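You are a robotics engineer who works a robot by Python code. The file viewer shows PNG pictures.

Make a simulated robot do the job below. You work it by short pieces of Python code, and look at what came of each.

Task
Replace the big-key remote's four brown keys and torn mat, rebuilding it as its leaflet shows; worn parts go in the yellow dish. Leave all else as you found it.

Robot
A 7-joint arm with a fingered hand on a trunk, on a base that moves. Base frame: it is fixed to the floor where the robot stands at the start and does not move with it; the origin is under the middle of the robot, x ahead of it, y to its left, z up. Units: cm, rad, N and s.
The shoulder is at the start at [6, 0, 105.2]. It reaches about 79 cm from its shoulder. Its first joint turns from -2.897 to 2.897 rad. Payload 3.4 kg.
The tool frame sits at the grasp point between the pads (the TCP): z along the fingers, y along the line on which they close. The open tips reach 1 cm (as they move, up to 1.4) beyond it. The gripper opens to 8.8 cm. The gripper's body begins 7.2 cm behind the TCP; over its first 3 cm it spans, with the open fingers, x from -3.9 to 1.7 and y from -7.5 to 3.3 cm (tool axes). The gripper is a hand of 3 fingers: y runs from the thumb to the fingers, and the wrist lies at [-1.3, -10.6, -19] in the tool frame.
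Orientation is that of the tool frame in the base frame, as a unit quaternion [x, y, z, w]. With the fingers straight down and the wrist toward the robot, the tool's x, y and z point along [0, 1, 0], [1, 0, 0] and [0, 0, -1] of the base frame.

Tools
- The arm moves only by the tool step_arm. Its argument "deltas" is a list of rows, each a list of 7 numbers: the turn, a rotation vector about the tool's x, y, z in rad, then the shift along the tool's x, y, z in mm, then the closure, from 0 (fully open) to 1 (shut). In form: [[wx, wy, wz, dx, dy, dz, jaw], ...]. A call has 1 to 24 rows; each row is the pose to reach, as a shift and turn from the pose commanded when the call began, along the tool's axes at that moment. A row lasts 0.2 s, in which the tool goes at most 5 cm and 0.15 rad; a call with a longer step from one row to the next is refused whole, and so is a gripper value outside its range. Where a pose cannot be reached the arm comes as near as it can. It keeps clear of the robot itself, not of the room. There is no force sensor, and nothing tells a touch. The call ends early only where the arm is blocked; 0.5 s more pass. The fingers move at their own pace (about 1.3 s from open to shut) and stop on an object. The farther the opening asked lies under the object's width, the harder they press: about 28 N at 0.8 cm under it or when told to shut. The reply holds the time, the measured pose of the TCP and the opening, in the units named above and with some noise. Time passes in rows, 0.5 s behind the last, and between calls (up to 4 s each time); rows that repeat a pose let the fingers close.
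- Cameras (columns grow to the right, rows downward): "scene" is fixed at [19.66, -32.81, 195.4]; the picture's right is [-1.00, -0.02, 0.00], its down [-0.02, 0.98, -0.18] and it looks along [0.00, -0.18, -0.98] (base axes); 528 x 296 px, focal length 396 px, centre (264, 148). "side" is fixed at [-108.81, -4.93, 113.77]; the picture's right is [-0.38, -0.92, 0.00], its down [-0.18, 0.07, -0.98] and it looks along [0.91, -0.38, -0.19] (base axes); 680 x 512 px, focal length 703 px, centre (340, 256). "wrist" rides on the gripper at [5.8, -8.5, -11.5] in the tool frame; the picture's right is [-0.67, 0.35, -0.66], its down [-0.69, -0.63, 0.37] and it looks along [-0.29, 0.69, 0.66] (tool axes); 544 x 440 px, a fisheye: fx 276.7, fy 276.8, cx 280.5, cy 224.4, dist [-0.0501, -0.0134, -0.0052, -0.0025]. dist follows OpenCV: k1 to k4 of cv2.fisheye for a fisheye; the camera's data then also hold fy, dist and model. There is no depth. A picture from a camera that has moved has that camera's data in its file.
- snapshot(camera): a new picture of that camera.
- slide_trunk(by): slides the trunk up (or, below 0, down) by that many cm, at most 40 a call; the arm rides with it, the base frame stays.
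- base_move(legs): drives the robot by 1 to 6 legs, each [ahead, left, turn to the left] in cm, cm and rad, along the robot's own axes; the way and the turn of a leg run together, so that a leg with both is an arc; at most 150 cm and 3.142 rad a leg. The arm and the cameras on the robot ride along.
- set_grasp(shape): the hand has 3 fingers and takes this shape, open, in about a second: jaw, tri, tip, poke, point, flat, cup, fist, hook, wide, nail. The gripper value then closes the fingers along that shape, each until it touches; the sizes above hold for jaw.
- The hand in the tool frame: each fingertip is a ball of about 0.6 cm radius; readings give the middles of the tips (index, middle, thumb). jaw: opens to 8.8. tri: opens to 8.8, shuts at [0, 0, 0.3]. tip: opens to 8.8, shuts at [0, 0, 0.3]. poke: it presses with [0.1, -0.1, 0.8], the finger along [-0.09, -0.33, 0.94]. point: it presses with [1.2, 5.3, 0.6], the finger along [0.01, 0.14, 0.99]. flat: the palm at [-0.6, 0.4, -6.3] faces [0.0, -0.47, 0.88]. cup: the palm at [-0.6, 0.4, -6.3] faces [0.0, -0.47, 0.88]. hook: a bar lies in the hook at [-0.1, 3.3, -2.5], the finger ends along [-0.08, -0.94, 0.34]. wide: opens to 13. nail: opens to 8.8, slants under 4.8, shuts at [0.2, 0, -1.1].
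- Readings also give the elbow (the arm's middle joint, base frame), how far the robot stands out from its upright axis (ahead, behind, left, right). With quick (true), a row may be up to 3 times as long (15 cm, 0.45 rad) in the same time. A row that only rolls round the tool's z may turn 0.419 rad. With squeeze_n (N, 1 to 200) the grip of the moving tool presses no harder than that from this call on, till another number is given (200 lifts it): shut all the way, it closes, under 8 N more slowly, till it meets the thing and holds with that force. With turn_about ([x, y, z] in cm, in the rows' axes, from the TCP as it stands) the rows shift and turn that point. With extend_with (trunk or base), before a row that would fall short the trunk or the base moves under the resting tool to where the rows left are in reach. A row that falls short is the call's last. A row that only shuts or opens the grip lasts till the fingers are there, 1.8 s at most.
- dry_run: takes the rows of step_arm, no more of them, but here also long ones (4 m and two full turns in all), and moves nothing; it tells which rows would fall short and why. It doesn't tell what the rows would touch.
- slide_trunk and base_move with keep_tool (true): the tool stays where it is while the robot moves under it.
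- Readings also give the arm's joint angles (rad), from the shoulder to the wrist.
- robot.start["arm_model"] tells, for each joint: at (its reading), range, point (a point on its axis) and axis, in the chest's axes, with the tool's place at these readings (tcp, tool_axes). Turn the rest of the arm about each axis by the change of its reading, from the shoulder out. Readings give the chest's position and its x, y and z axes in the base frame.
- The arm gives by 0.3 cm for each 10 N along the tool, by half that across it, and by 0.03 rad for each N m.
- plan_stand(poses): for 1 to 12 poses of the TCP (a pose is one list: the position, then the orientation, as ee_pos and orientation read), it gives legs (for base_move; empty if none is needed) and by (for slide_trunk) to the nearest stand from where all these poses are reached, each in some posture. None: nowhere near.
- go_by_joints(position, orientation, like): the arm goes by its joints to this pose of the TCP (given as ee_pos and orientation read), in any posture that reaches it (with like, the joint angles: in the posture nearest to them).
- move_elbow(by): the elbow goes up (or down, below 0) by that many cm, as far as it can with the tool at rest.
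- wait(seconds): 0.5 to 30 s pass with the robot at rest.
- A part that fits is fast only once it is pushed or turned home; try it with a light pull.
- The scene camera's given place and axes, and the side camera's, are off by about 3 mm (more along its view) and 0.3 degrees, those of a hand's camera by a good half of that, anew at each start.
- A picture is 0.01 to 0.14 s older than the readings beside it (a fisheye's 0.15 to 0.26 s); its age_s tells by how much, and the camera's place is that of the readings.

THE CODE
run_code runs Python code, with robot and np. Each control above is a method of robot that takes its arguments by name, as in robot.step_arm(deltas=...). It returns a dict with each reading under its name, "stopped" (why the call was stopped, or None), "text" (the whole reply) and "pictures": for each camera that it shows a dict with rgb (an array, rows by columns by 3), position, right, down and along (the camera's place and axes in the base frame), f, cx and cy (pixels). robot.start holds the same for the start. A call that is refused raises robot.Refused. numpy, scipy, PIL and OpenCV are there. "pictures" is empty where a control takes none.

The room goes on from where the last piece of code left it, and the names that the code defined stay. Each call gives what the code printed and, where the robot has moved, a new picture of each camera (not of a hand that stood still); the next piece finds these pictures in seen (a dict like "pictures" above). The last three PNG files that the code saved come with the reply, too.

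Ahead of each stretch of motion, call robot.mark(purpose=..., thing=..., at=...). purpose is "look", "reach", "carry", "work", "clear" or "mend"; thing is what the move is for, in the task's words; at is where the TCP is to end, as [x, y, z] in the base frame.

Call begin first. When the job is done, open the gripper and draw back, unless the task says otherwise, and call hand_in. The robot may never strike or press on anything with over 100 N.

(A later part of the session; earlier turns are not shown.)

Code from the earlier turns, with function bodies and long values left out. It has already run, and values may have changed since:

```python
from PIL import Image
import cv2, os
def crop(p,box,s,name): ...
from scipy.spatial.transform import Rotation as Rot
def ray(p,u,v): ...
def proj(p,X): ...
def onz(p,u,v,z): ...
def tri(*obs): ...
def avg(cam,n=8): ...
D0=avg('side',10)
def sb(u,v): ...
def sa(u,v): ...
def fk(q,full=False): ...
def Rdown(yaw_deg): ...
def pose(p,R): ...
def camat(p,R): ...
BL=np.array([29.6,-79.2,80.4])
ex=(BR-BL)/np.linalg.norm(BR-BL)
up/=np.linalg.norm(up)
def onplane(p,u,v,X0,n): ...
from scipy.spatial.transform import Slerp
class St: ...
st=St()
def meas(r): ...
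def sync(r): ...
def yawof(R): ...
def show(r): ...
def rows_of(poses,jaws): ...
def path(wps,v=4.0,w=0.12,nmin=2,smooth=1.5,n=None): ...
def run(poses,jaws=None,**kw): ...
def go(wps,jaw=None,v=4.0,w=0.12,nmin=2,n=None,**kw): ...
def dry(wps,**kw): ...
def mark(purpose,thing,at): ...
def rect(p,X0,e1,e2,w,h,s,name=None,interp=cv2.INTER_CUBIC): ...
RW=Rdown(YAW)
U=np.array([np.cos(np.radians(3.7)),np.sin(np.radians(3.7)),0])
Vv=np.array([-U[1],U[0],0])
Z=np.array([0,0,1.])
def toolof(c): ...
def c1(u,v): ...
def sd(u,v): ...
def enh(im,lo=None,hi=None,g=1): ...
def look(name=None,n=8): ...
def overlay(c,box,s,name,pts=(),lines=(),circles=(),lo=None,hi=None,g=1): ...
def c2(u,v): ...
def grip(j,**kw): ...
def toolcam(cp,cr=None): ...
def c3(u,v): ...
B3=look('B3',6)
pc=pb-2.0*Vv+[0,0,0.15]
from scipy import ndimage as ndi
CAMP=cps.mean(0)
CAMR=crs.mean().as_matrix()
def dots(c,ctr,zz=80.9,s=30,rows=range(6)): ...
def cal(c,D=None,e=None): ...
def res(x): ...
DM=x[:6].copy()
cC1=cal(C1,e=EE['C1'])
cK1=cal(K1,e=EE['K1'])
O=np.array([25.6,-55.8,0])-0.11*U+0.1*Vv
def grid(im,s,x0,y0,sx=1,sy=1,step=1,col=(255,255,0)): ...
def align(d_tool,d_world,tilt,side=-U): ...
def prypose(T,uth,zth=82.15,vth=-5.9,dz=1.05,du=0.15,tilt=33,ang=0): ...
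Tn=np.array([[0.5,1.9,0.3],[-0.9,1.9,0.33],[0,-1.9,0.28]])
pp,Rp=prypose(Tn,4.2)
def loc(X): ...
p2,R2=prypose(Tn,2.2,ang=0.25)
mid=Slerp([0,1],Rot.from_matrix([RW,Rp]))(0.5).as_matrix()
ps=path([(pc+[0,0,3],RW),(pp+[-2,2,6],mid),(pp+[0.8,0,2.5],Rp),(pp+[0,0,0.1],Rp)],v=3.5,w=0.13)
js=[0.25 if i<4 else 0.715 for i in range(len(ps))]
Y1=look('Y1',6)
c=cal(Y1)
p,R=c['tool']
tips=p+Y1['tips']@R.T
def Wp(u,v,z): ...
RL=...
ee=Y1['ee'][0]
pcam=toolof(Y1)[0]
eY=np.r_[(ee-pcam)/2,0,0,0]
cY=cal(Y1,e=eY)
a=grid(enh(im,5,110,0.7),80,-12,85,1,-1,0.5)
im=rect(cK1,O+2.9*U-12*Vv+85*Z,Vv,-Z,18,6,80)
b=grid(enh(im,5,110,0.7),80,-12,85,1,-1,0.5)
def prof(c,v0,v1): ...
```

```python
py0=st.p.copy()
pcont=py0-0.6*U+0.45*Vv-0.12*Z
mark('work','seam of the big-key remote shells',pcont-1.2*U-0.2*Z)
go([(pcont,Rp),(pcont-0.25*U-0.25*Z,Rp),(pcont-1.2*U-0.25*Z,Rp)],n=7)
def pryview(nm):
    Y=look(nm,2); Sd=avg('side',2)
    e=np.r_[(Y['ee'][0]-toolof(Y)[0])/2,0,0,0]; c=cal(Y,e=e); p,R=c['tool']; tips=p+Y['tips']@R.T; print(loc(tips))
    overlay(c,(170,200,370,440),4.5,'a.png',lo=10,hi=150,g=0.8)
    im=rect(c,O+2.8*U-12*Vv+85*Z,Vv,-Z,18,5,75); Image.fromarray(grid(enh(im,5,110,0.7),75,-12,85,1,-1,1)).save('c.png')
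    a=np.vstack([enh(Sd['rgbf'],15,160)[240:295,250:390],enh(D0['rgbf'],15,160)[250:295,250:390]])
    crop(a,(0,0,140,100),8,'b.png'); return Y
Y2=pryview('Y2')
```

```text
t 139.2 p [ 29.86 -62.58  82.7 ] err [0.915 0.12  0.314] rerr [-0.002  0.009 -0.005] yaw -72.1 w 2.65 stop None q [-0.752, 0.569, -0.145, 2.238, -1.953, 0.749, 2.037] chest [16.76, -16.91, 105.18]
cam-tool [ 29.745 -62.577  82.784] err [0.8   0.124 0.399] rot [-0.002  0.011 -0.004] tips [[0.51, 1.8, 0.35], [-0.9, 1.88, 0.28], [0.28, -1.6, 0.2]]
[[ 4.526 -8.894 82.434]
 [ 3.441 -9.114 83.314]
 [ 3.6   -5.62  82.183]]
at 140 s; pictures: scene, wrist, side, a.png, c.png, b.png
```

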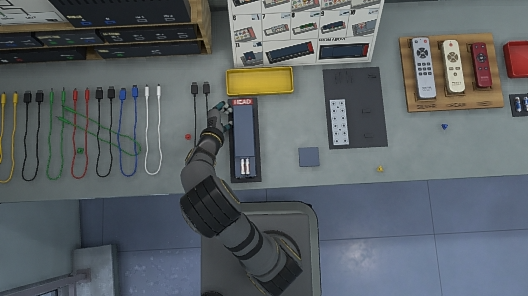

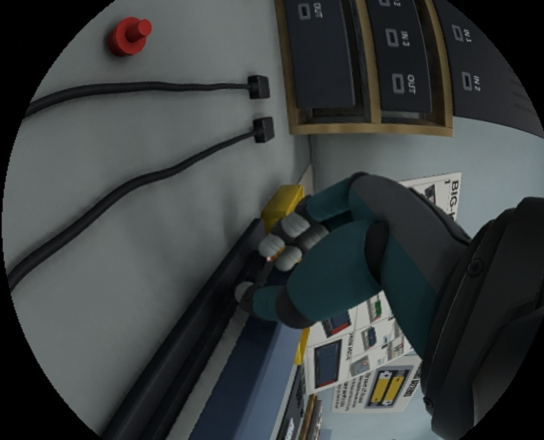

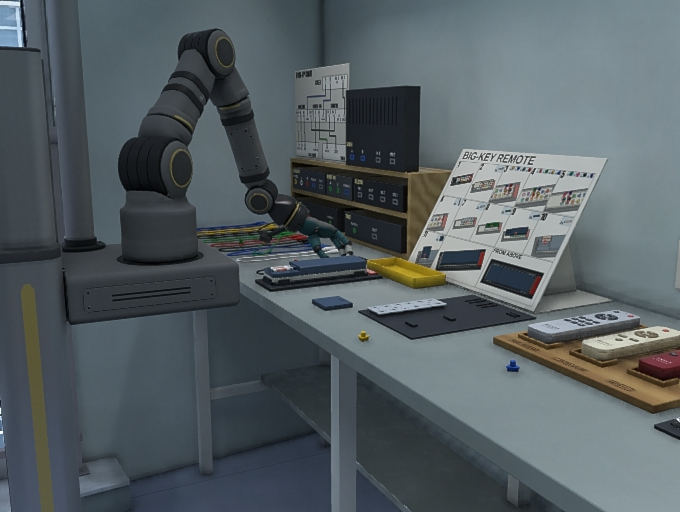

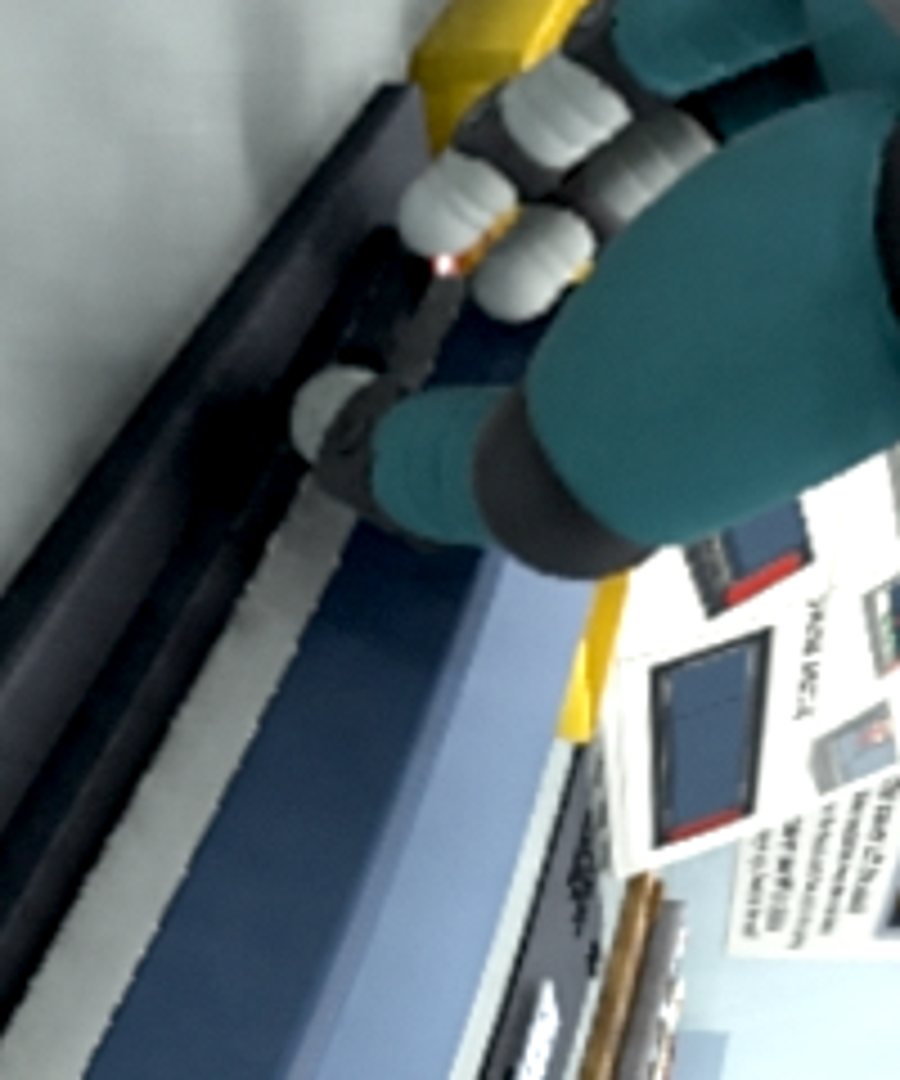

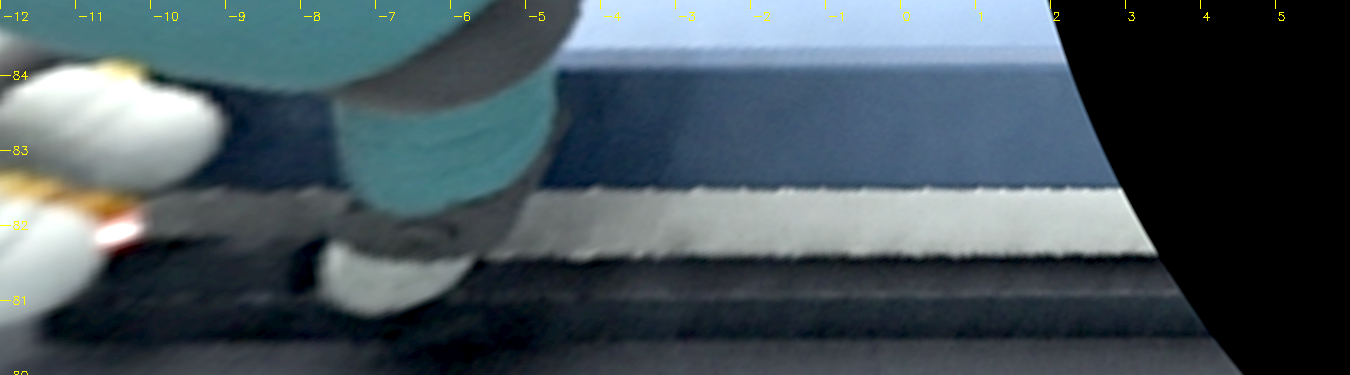

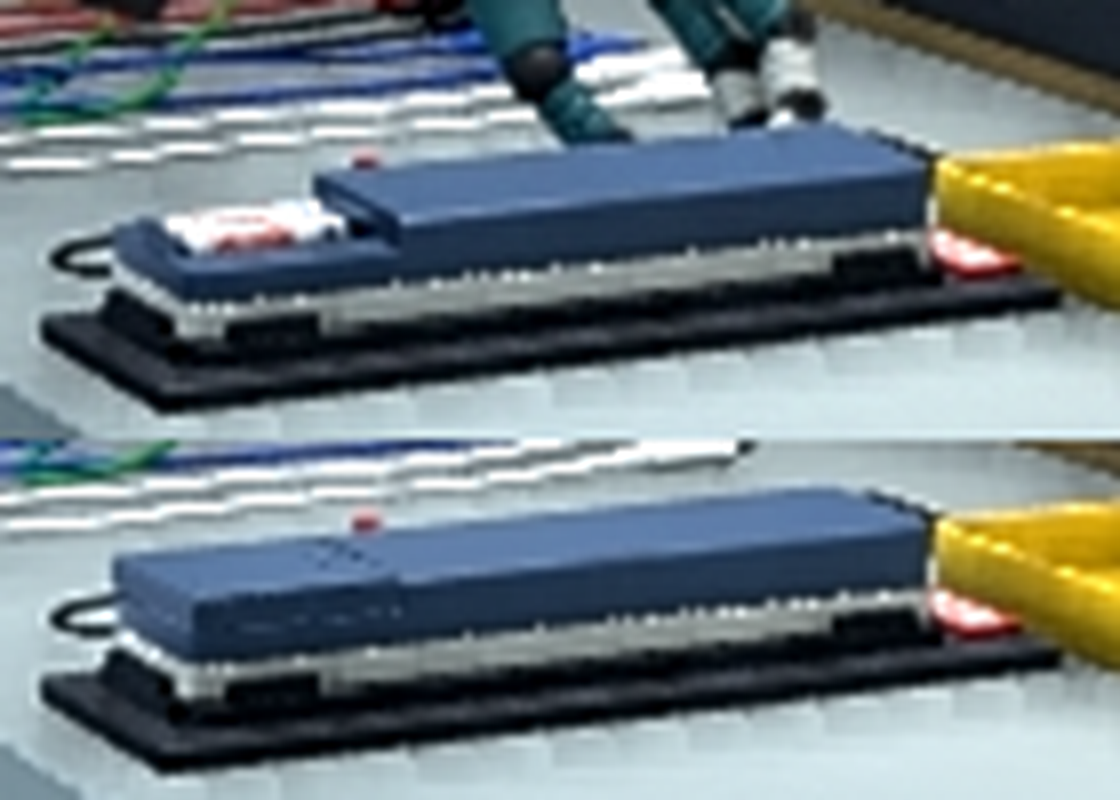

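```python
def about(pt_tool,rv,shift=(0,0,0),n=3):
    X=st.p+st.R@np.array(pt_tool); out=[]
    for k in range(1,n+1):
        R=Rot.from_rotvec(np.array(rv)*k/n).as_matrix()@st.R; out.append((X+np.array(shift)*k/n-R@np.array(pt_tool),R))
    return out
TH=np.array([0.06,-1.9,0.24])
ps=about(TH,-0.14*Z,shift=0.1*U,n=3); mark('work','seam of the big-key remote shells',ps[-1][0]); run(ps)
Y3=pryview('Y3')
```

```text
t 140.7 p [ 30.1  -62.91  82.71] err [ 1.303 -0.143  0.324] rerr [-0.017  0.014 -0.012] yaw -79.3 w 2.54 stop None q [-0.763, 0.609, -0.124, 2.155, -1.751, 0.798, 1.953] chest [16.94, -17.1, 105.07]
cam-tool [ 29.88  -62.768  82.638] err [ 1.083 -0.001  0.252] rot [-0.016  0.012 -0.011] tips [[0.51, 1.8, 0.35], [-0.87, 1.8, 0.28], [-0.14, -1.97, 0.29]]
[[ 4.472 -9.237 82.379]
 [ 3.383 -9.235 83.229]
 [ 3.524 -5.534 82.216]]
at 141 s; pictures: scene, wrist, side, a.png, c.png, b.png
```

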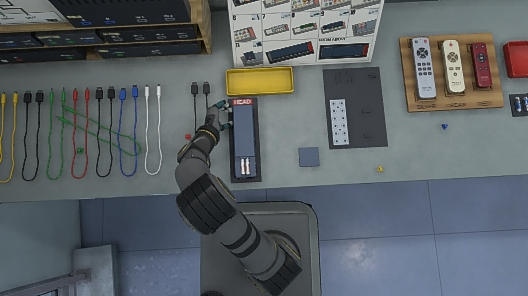

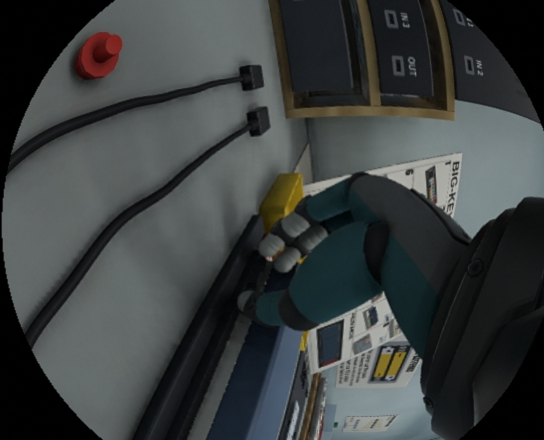

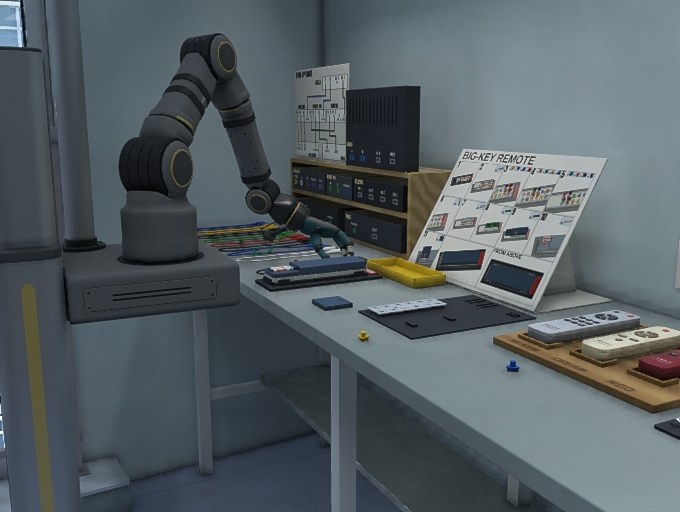

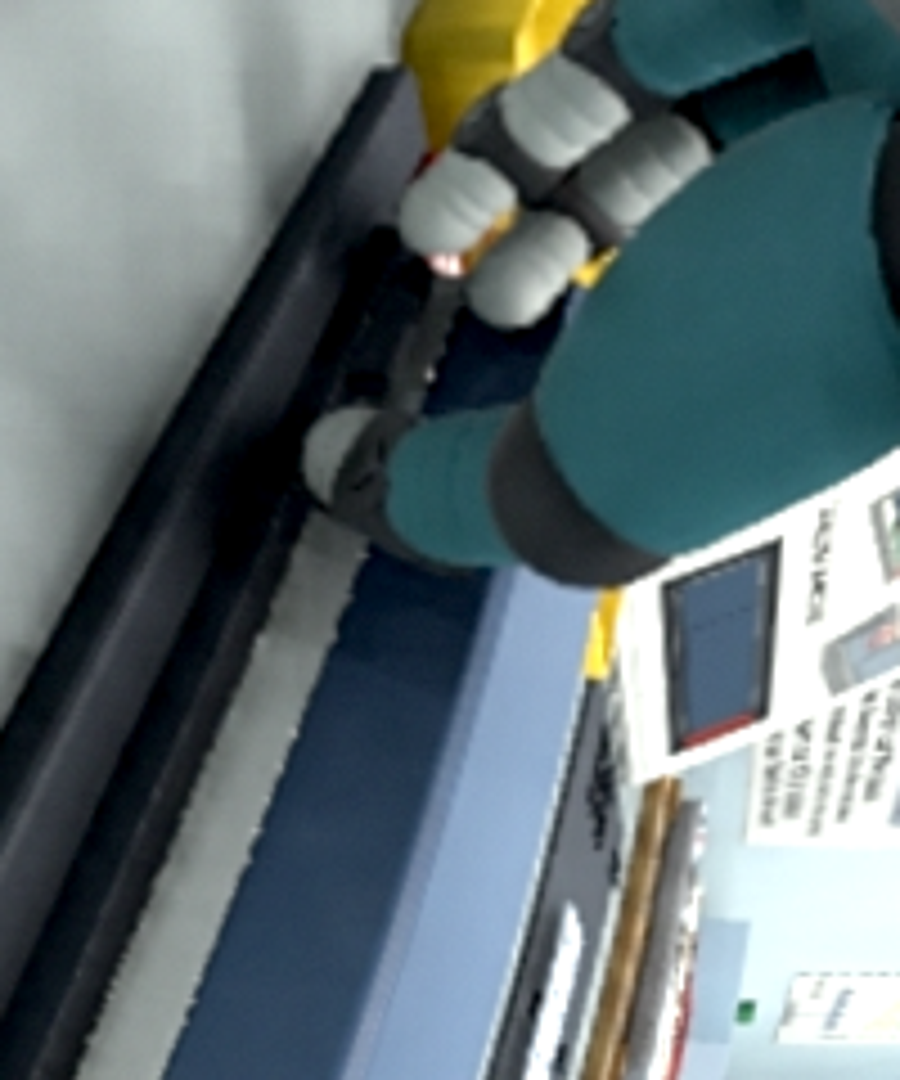

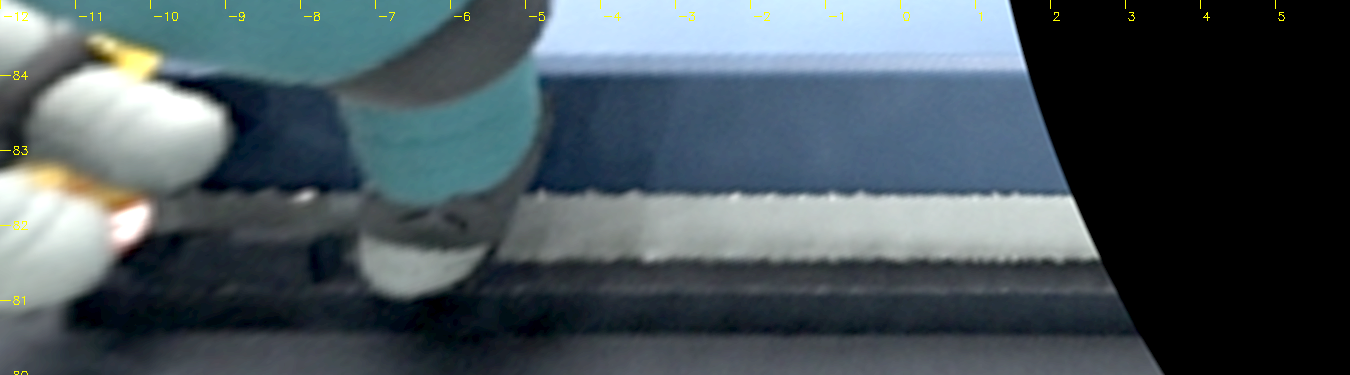

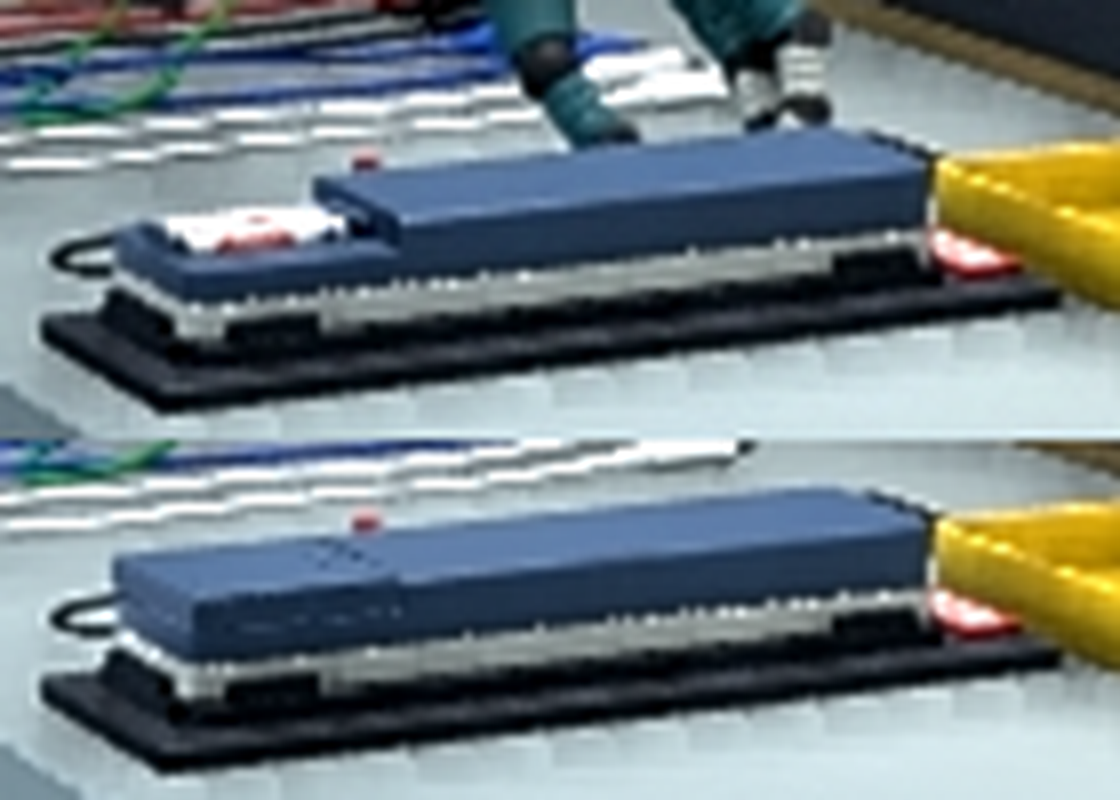

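```python
ps=about(TH,0.07*Z,shift=0.05*U,n=2); mark('work','seam of the big-key remote shells',ps[-1][0]); run(ps)
print(st.last['fingertips'])
ps=about(TH,-0.15*U,n=5); run(ps)
Y4=pryview('Y4')
```

```text
t 141.7 p [ 30.11 -62.63  82.65] err [1.138 0.102 0.264] rerr [-0.007  0.011 -0.005] yaw -76.0 w 2.75 stop None q [-0.761, 0.593, -0.133, 2.192, -1.84, 0.775, 1.988] chest [16.89, -17.07, 105.08]
[[0.51, 1.8, 0.35], [-0.98, 1.76, 0.33], [-0.11, -1.91, 0.18]]
t 143.4 p [ 30.03 -62.52  82.93] err [1.064 0.116 0.281] rerr [ 0.     0.011 -0.007] yaw -75.8 w 2.88 stop None q [-0.803, 0.641, -0.131, 2.232, -1.946, 0.93, 2.197] chest [16.89, -17.11, 105.11]
cam-tool [ 29.881 -62.537  82.933] err [0.915 0.098 0.284] rot [-0.001  0.01  -0.009] tips [[0.51, 1.8, 0.35], [-1.02, 1.95, 0.35], [0.0, -2.03, 0.24]]
[[ 4.563 -8.92  82.887]
 [ 3.344 -9.024 83.818]
 [ 3.53  -5.266 82.164]]
at 143 s; pictures: scene, wrist, side, a.png, c.png, b.png
```

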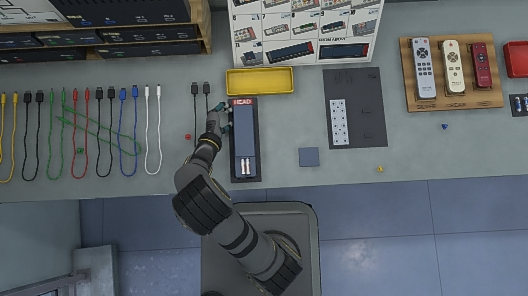

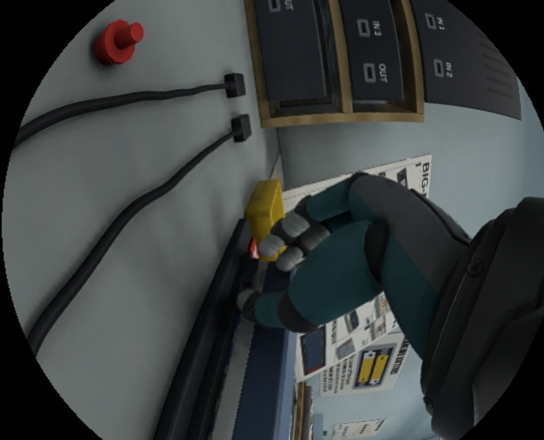

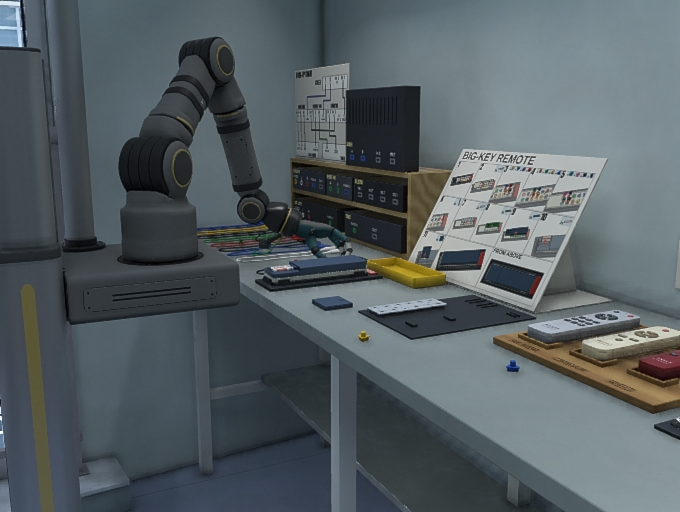

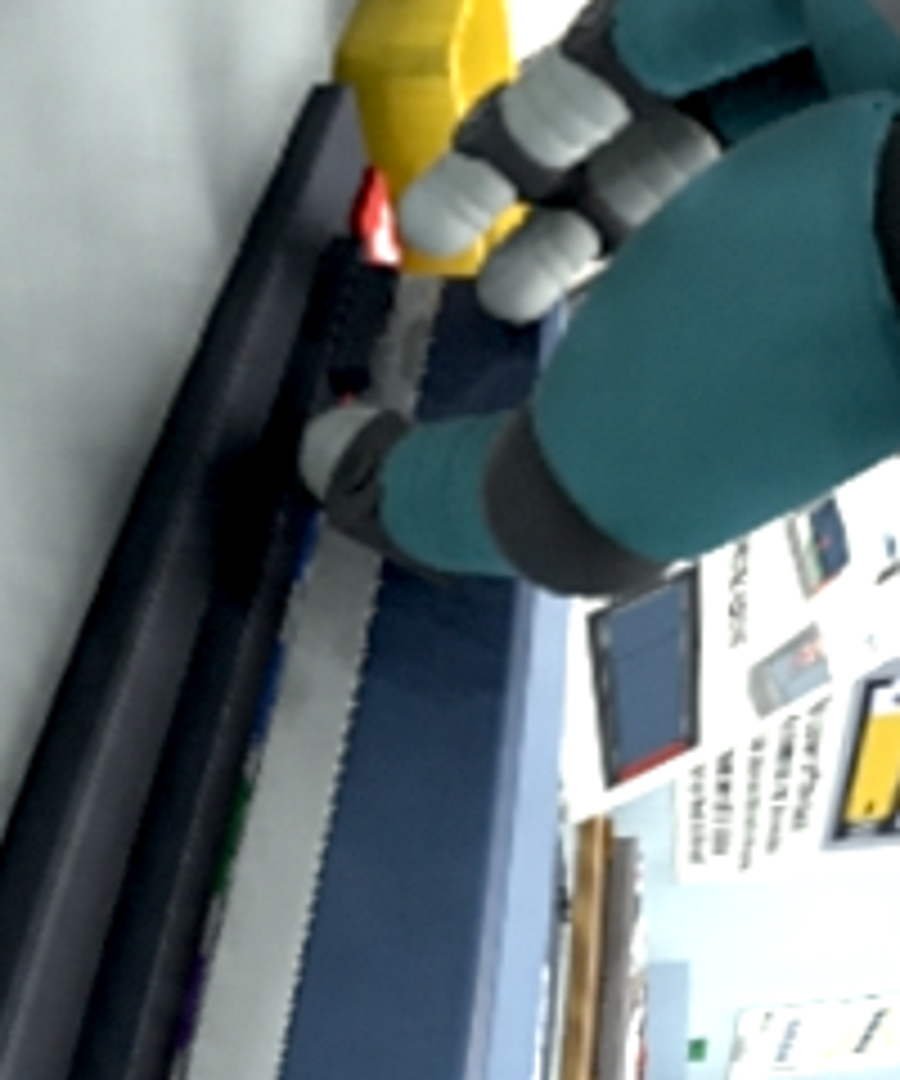

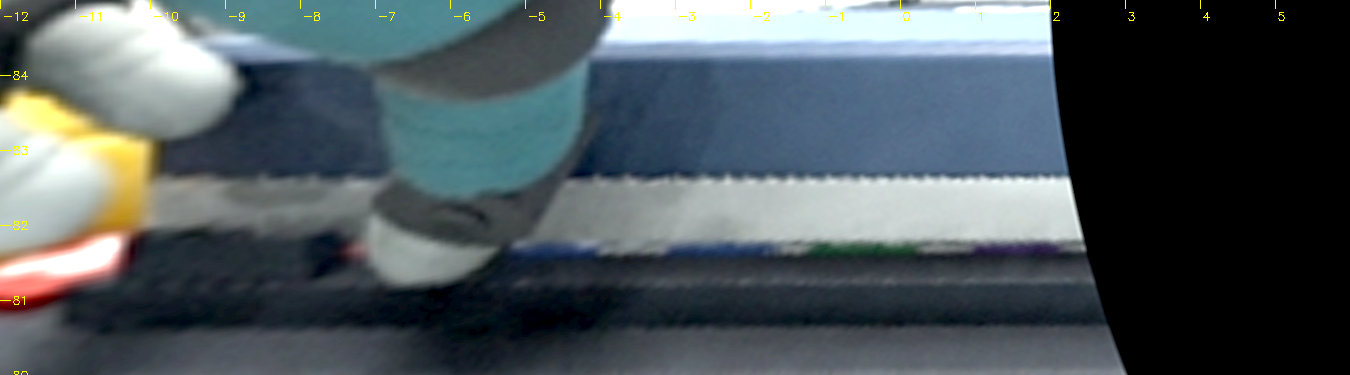

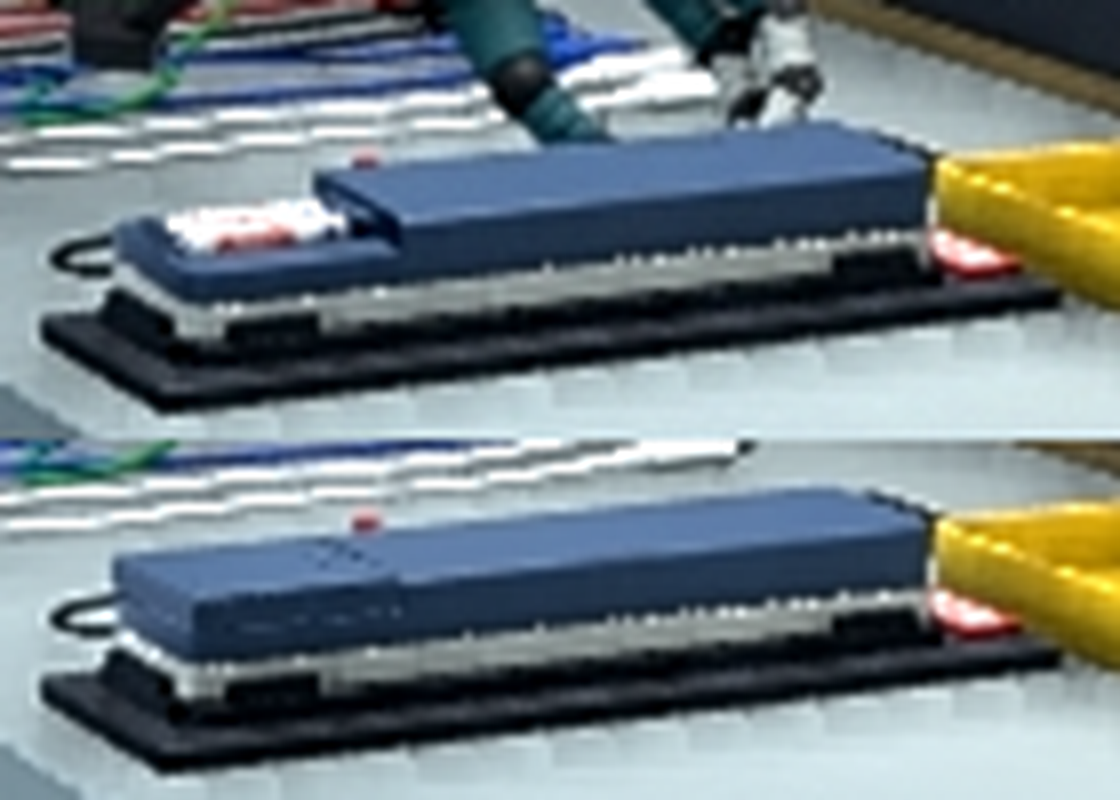

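```python
pcl=st.p.copy(); Rcl=st.R.copy()
hov=Wp(1.5,-4,89.5); Rh=Rdown(-100)
mark('clear','seam of the big-key remote shells',hov)
go([(pcl+1.9*U+0.5*Z,Rcl),(pcl+2.0*U+3.5*Z,Rp),(hov,Rh)],v=3.0,w=0.13)
r=robot.set_grasp(shape='nail'); st.jaw=0.0; show(r); print(r['fingertips'])
N0=look('N0',3); SdN0=avg('side',3)
grip(0.63)
N1=look('N1',4); SdN1=avg('side',4)
crop(np.hstack([enh(N0['rgbf'],10,170)[170:390,190:400],enh(N1['rgbf'],10,170)[170:390,190:400]]),(0,0,420,220),3.4,'a.png')
crop(np.hstack([enh(SdN0['rgbf'],10,170)[185:265,280:370],enh(SdN1['rgbf'],10,170)[185:265,280:370]]),(0,0,180,80),8,'b.png')
```

```text
t 145.9 p [ 27.2  -59.68  89.36] err [-0.039 -0.078 -0.14 ] rerr [-0.002  0.    -0.   ] yaw -100.0 w 2.66 stop None q [-0.522, 0.11, -0.166, 2.367, -1.26, 0.332, 1.728] chest [16.59, -17.21, 105.1]
t 146.8 p [ 27.2  -59.68  89.34] err [-0.039 -0.078 -0.16 ] rerr [-0.    -0.002 -0.   ] yaw -100.0 w 7.82 stop None q [-0.522, 0.112, -0.164, 2.367, -1.258, 0.333, 1.726] chest [16.59, -17.21, 105.1]
[[-0.03, 4.62, 0.34], [-0.7, -0.14, -3.59], [0.04, -4.91, 0.11]]
cam-tool [ 27.041 -59.556  89.22 ] err [-0.198  0.047 -0.28 ] rot [ 0.001 -0.002 -0.003] tips [[-0.03, 4.62, 0.34], [-0.7, -0.14, -3.59], [0.04, -4.91, 0.11]]
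t 153.6 p [ 27.2  -59.68  89.34] err [-0.039 -0.078 -0.16 ] rerr [-0.    -0.002 -0.   ] yaw -100.0 w 3.19 stop None q [-0.522, 0.112, -0.164, 2.367, -1.258, 0.333, 1.726] chest [16.59, -17.21, 105.1]
cam-tool [ 27.041 -59.556  89.22 ] err [-0.198  0.046 -0.28 ] rot [ 0.001 -0.002 -0.003] tips [[0.11, 2.28, -0.94], [-0.69, -0.27, -4.06], [0.13, -2.33, -1.07]]
at 154 s; pictures: scene, wrist, side, a.png, b.png
```

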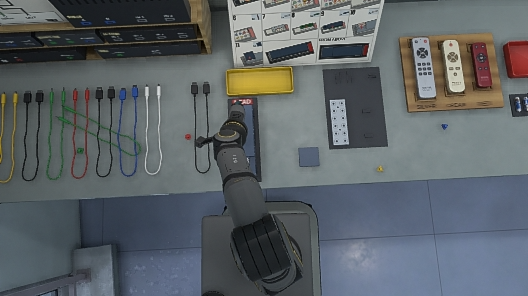

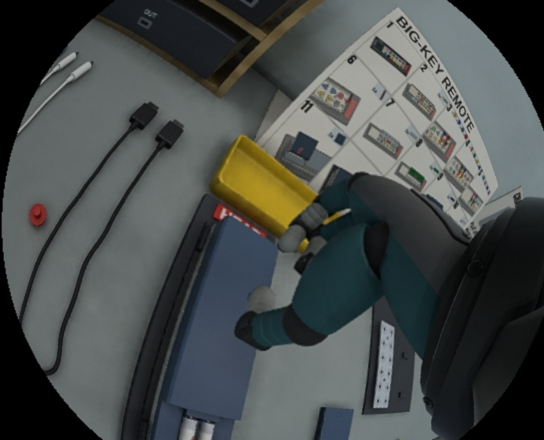

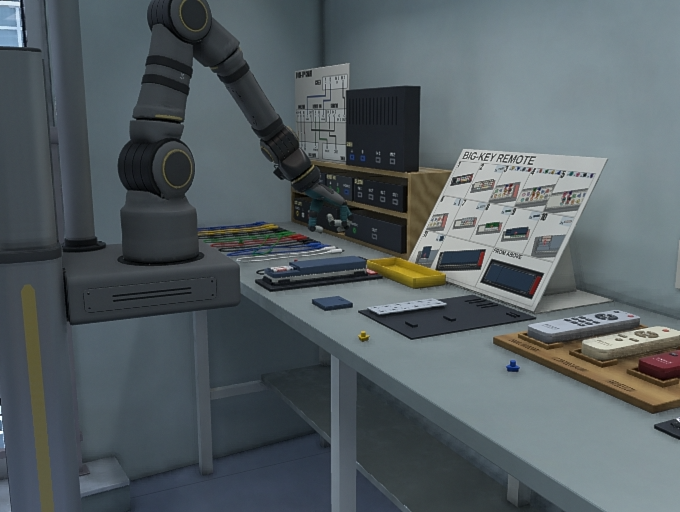

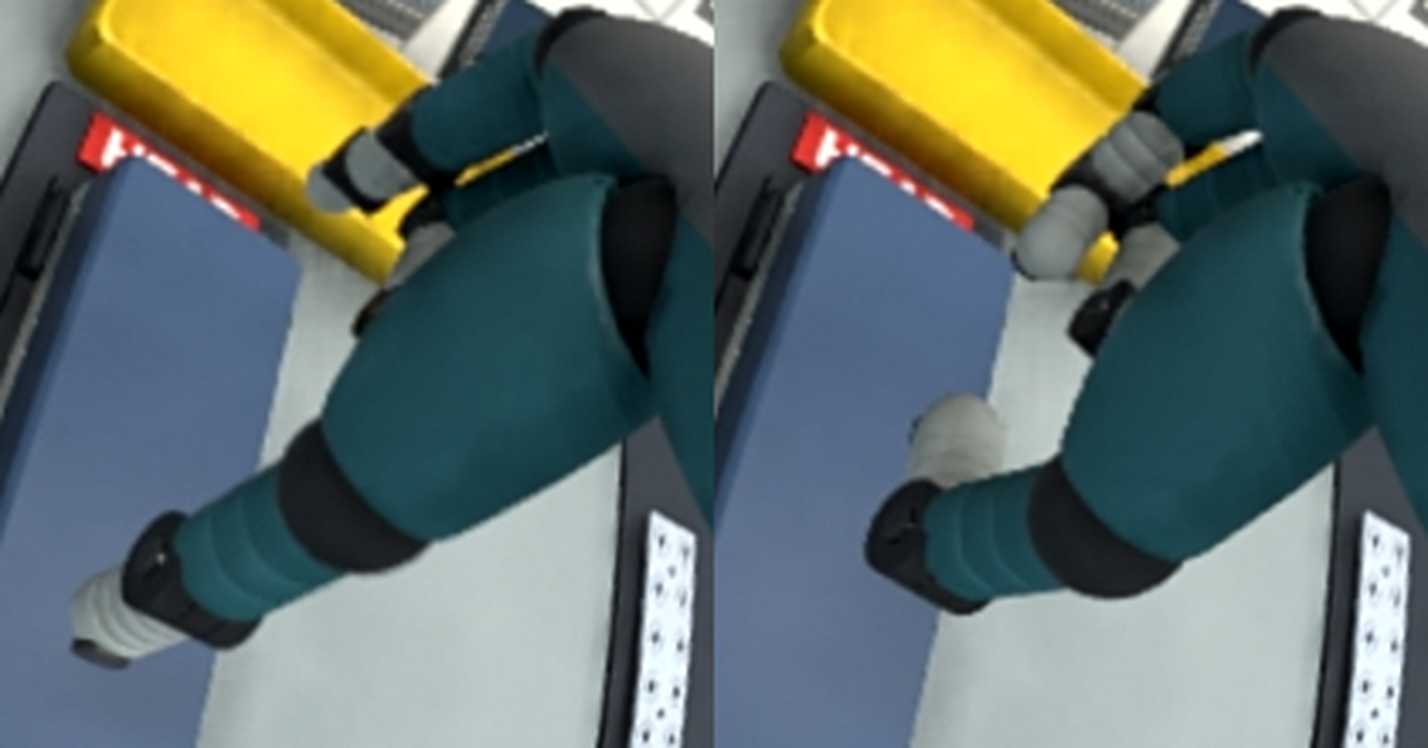

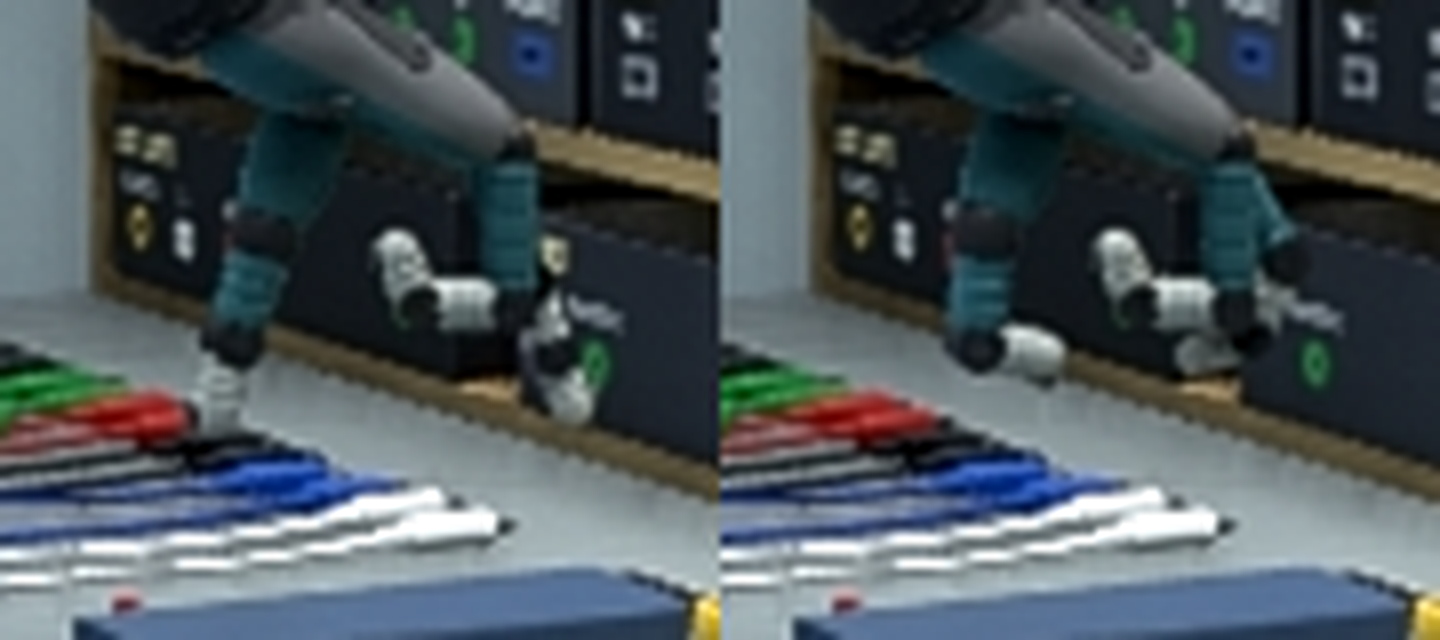

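```python
ct=toolcam(CAMP+DM[:3],Rot.from_rotvec(DM[3:]).as_matrix()@CAMR)
N1=avg('wrist',16)|{'tips':N1['tips'],'ee':N1['ee']}; SdN1=avg('side',16)
ims=[]
for c in (N1,N0,B3):
    cc=dict(ct); cc['rgbf']=c['rgbf']; cc['rgb']=c['rgb']; T=c['tips']
    for k in (0,2):
        u,v=proj(cc,T[k]).round().astype(int); overlay(cc,(u-24,v-24,u+24,v+24),9,'t.png',circles=[(T[k],0.1)],lo=10,hi=150,g=0.8); ims.append(np.array(Image.open('t.png')))
Image.fromarray(np.vstack([np.hstack(ims[0::2]),np.hstack(ims[1::2])])).save('a.png'); os.remove('t.png')
p,R=N1['ee']; tips=p+N1['tips']@R.T
overlay(SdN1,(300,205,360,245),22,'b.png',circles=[(t+[0,0.25,0.25],0.1) for t in tips],lo=5,hi=150,g=0.6)
im=rect(cal(N1),BL+30*up,ex,-up,20,30,32,'c.png')
```

```text
at 154 s; pictures: a.png, b.png, c.png
```

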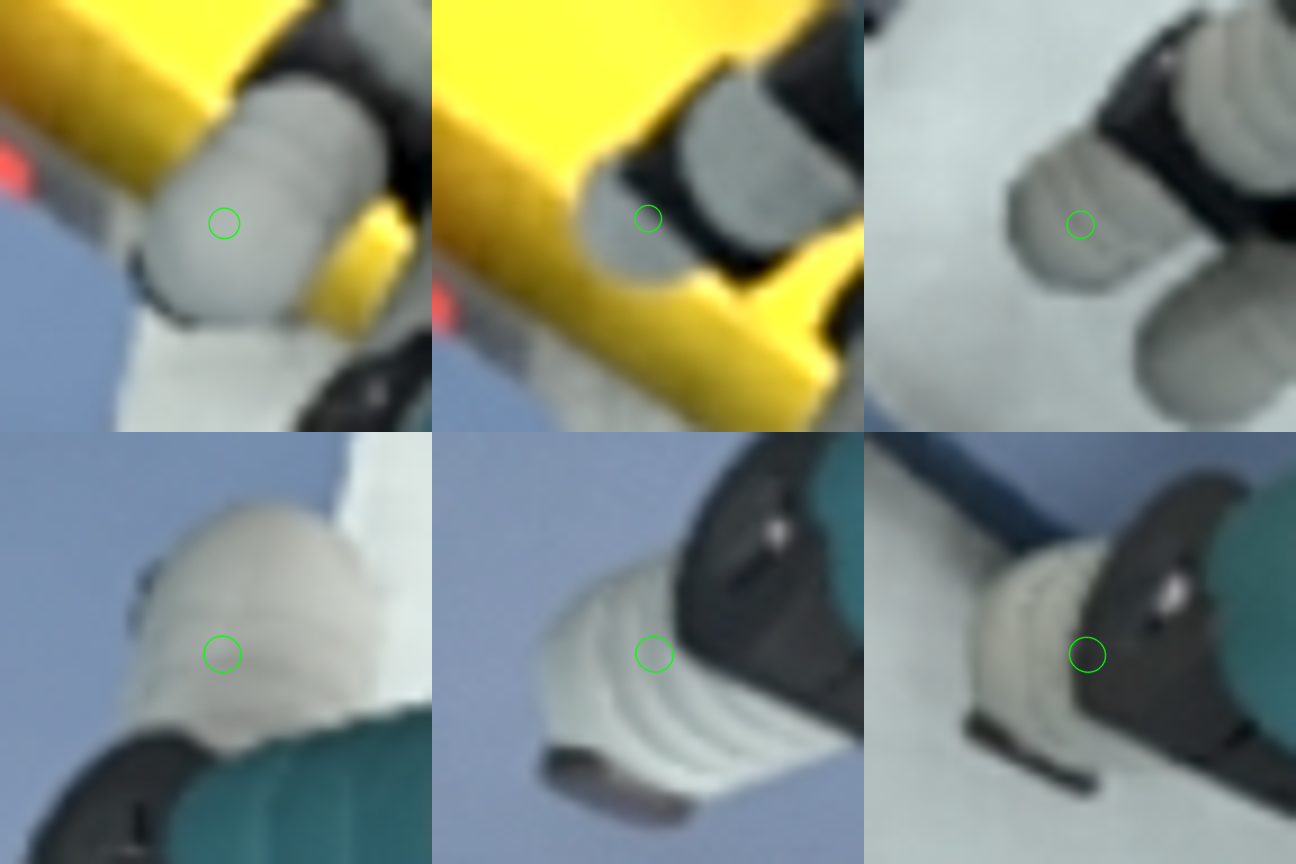

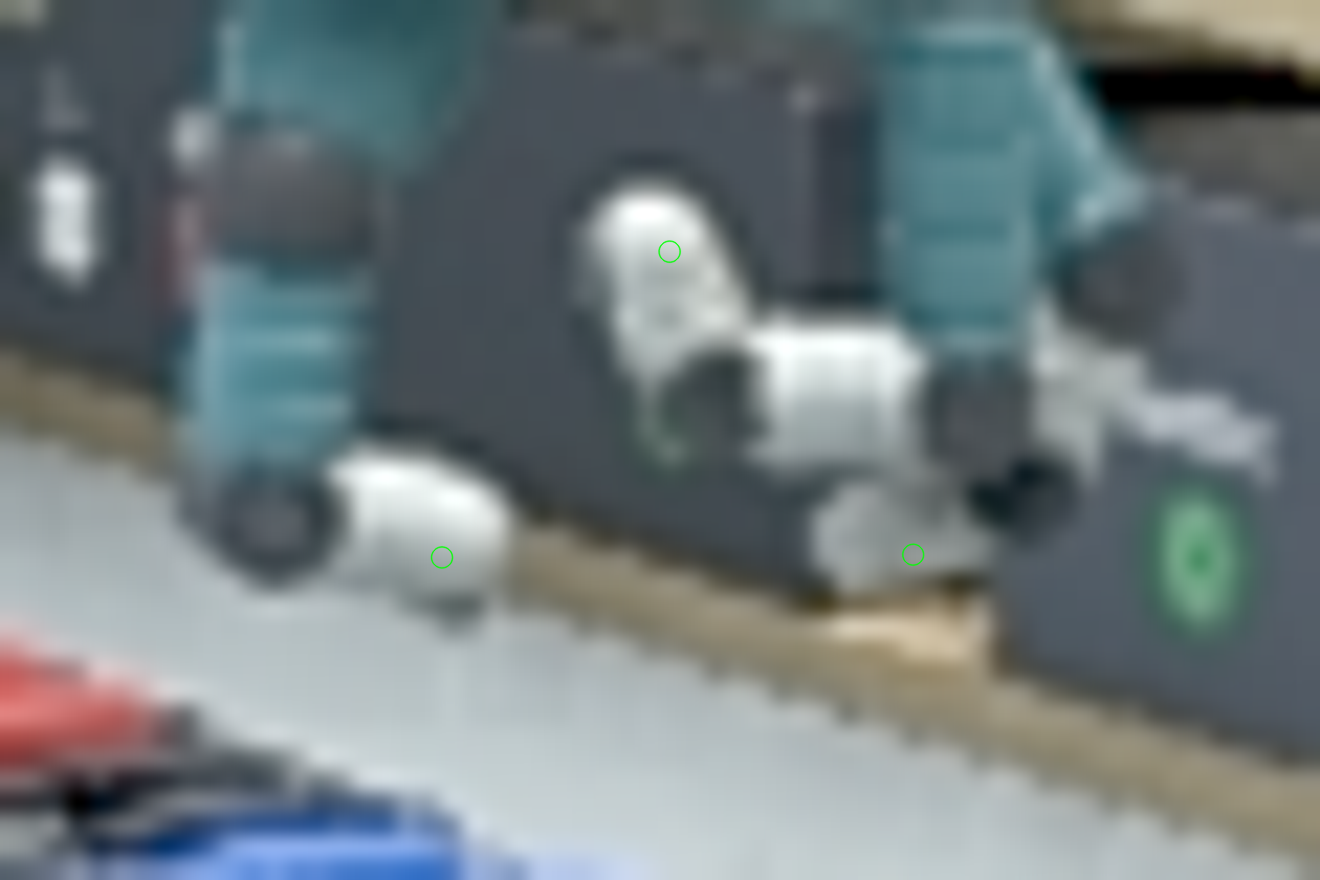

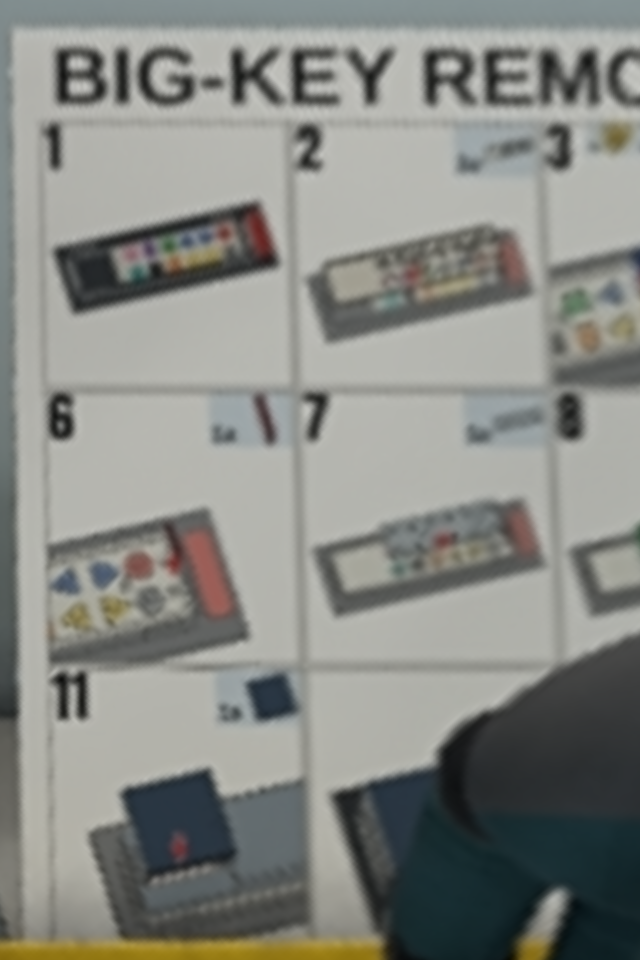

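```python
pw=Wp(0.1,-5.7,83.05)
mark('reach','seam of the big-key remote shells',pw)
r=robot.set_grasp(shape='jaw'); st.jaw=0.0; show(r)
ps=path([(Wp(0.1,-5.7,86.5),RW),(pw,RW)],v=3.0,w=0.14)
run(ps,0.18)
def sideview(c,v0=-12,L=20,u=2.84,name='c.png',s=70):
    im=rect(c,O+u*U+v0*Vv+85*Z,Vv,-Z,L,5,s); Image.fromarray(grid(enh(im,5,110,0.7),s,v0,85,1,-1,1)).save(name)
def prof(c,v0,v1,u=2.84,thr=1.0):
    im=rect(c,O+u*U+v0*Vv+85.5*Z,Vv,-Z,v1-v0,7,50).astype(float); g=im.mean(1); d=np.linalg.norm(ndi.gaussian_filter1d(g,1.5,axis=0,order=1),axis=1)
    pk=[i for i in range(1,len(d)-1) if d[i]>d[i-1] and d[i]>=d[i+1] and d[i]>thr]
    return [(round(85.5-(i+.5)/50,2),round(float(ndi.gaussian_filter1d(g.mean(1),1.5,order=1)[i]),1)) for i in pk]
def calm(Y): return cal(Y,e=np.r_[(Y['ee'][0]-toolof(Y)[0])/2,0,0,0])
def sidecrop(name='b.png',n=4,box=(290,235,380,290),s=14):
    Sd=avg('side',n); crop(enh(Sd['rgbf'],10,160,0.8),box,s,name); return Sd
X1=look('X1',6); c=calm(X1); p,R=c['tool']; print(loc(p+X1['tips']@R.T)); print(prof(c,-9.5,-8)); sideview(c); SdX1=sidecrop()
crop(enh(X1['rgbf'],10,150,0.8),(130,170,350,390),4.5,'a.png')
```

```text
t 154.5 p [ 27.2  -59.68  89.33] err [-0.039 -0.078 -0.17 ] rerr [-0.    -0.002 -0.   ] yaw -100.0 w 7.98 stop None q [-0.522, 0.112, -0.164, 2.367, -1.258, 0.332, 1.726] chest [16.59, -17.21, 105.1]
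t 157.7 p [ 25.94 -61.39  82.9 ] err [-0.011 -0.001 -0.15 ] rerr [-0.     0.003  0.004] yaw -176.5 w 7.57 stop None q [-0.574, 0.667, -0.145, 1.784, -0.569, 1.065, 2.374] chest [16.61, -17.24, 105.1]
cam-tool [ 25.992 -61.468  83.001] err [ 0.041 -0.079 -0.049] rot [0.001 0.003 0.004] tips [[0.48, 4.01, 0.49], [-0.91, 4.18, 0.37], [-0.03, -4.28, 0.25]]
[[-3.899 -6.207 82.458]
 [-4.064 -4.816 82.573]
 [ 4.392 -5.729 82.705]]
[(84.09, -1.0), (84.01, -1.0), (83.51, -2.7), (81.87, 1.9), (81.27, -2.0), (80.99, 0.9), (80.33, -0.7), (78.97, 0.9)]
at 158 s; pictures: scene, wrist, side, c.png, b.png, a.png
```

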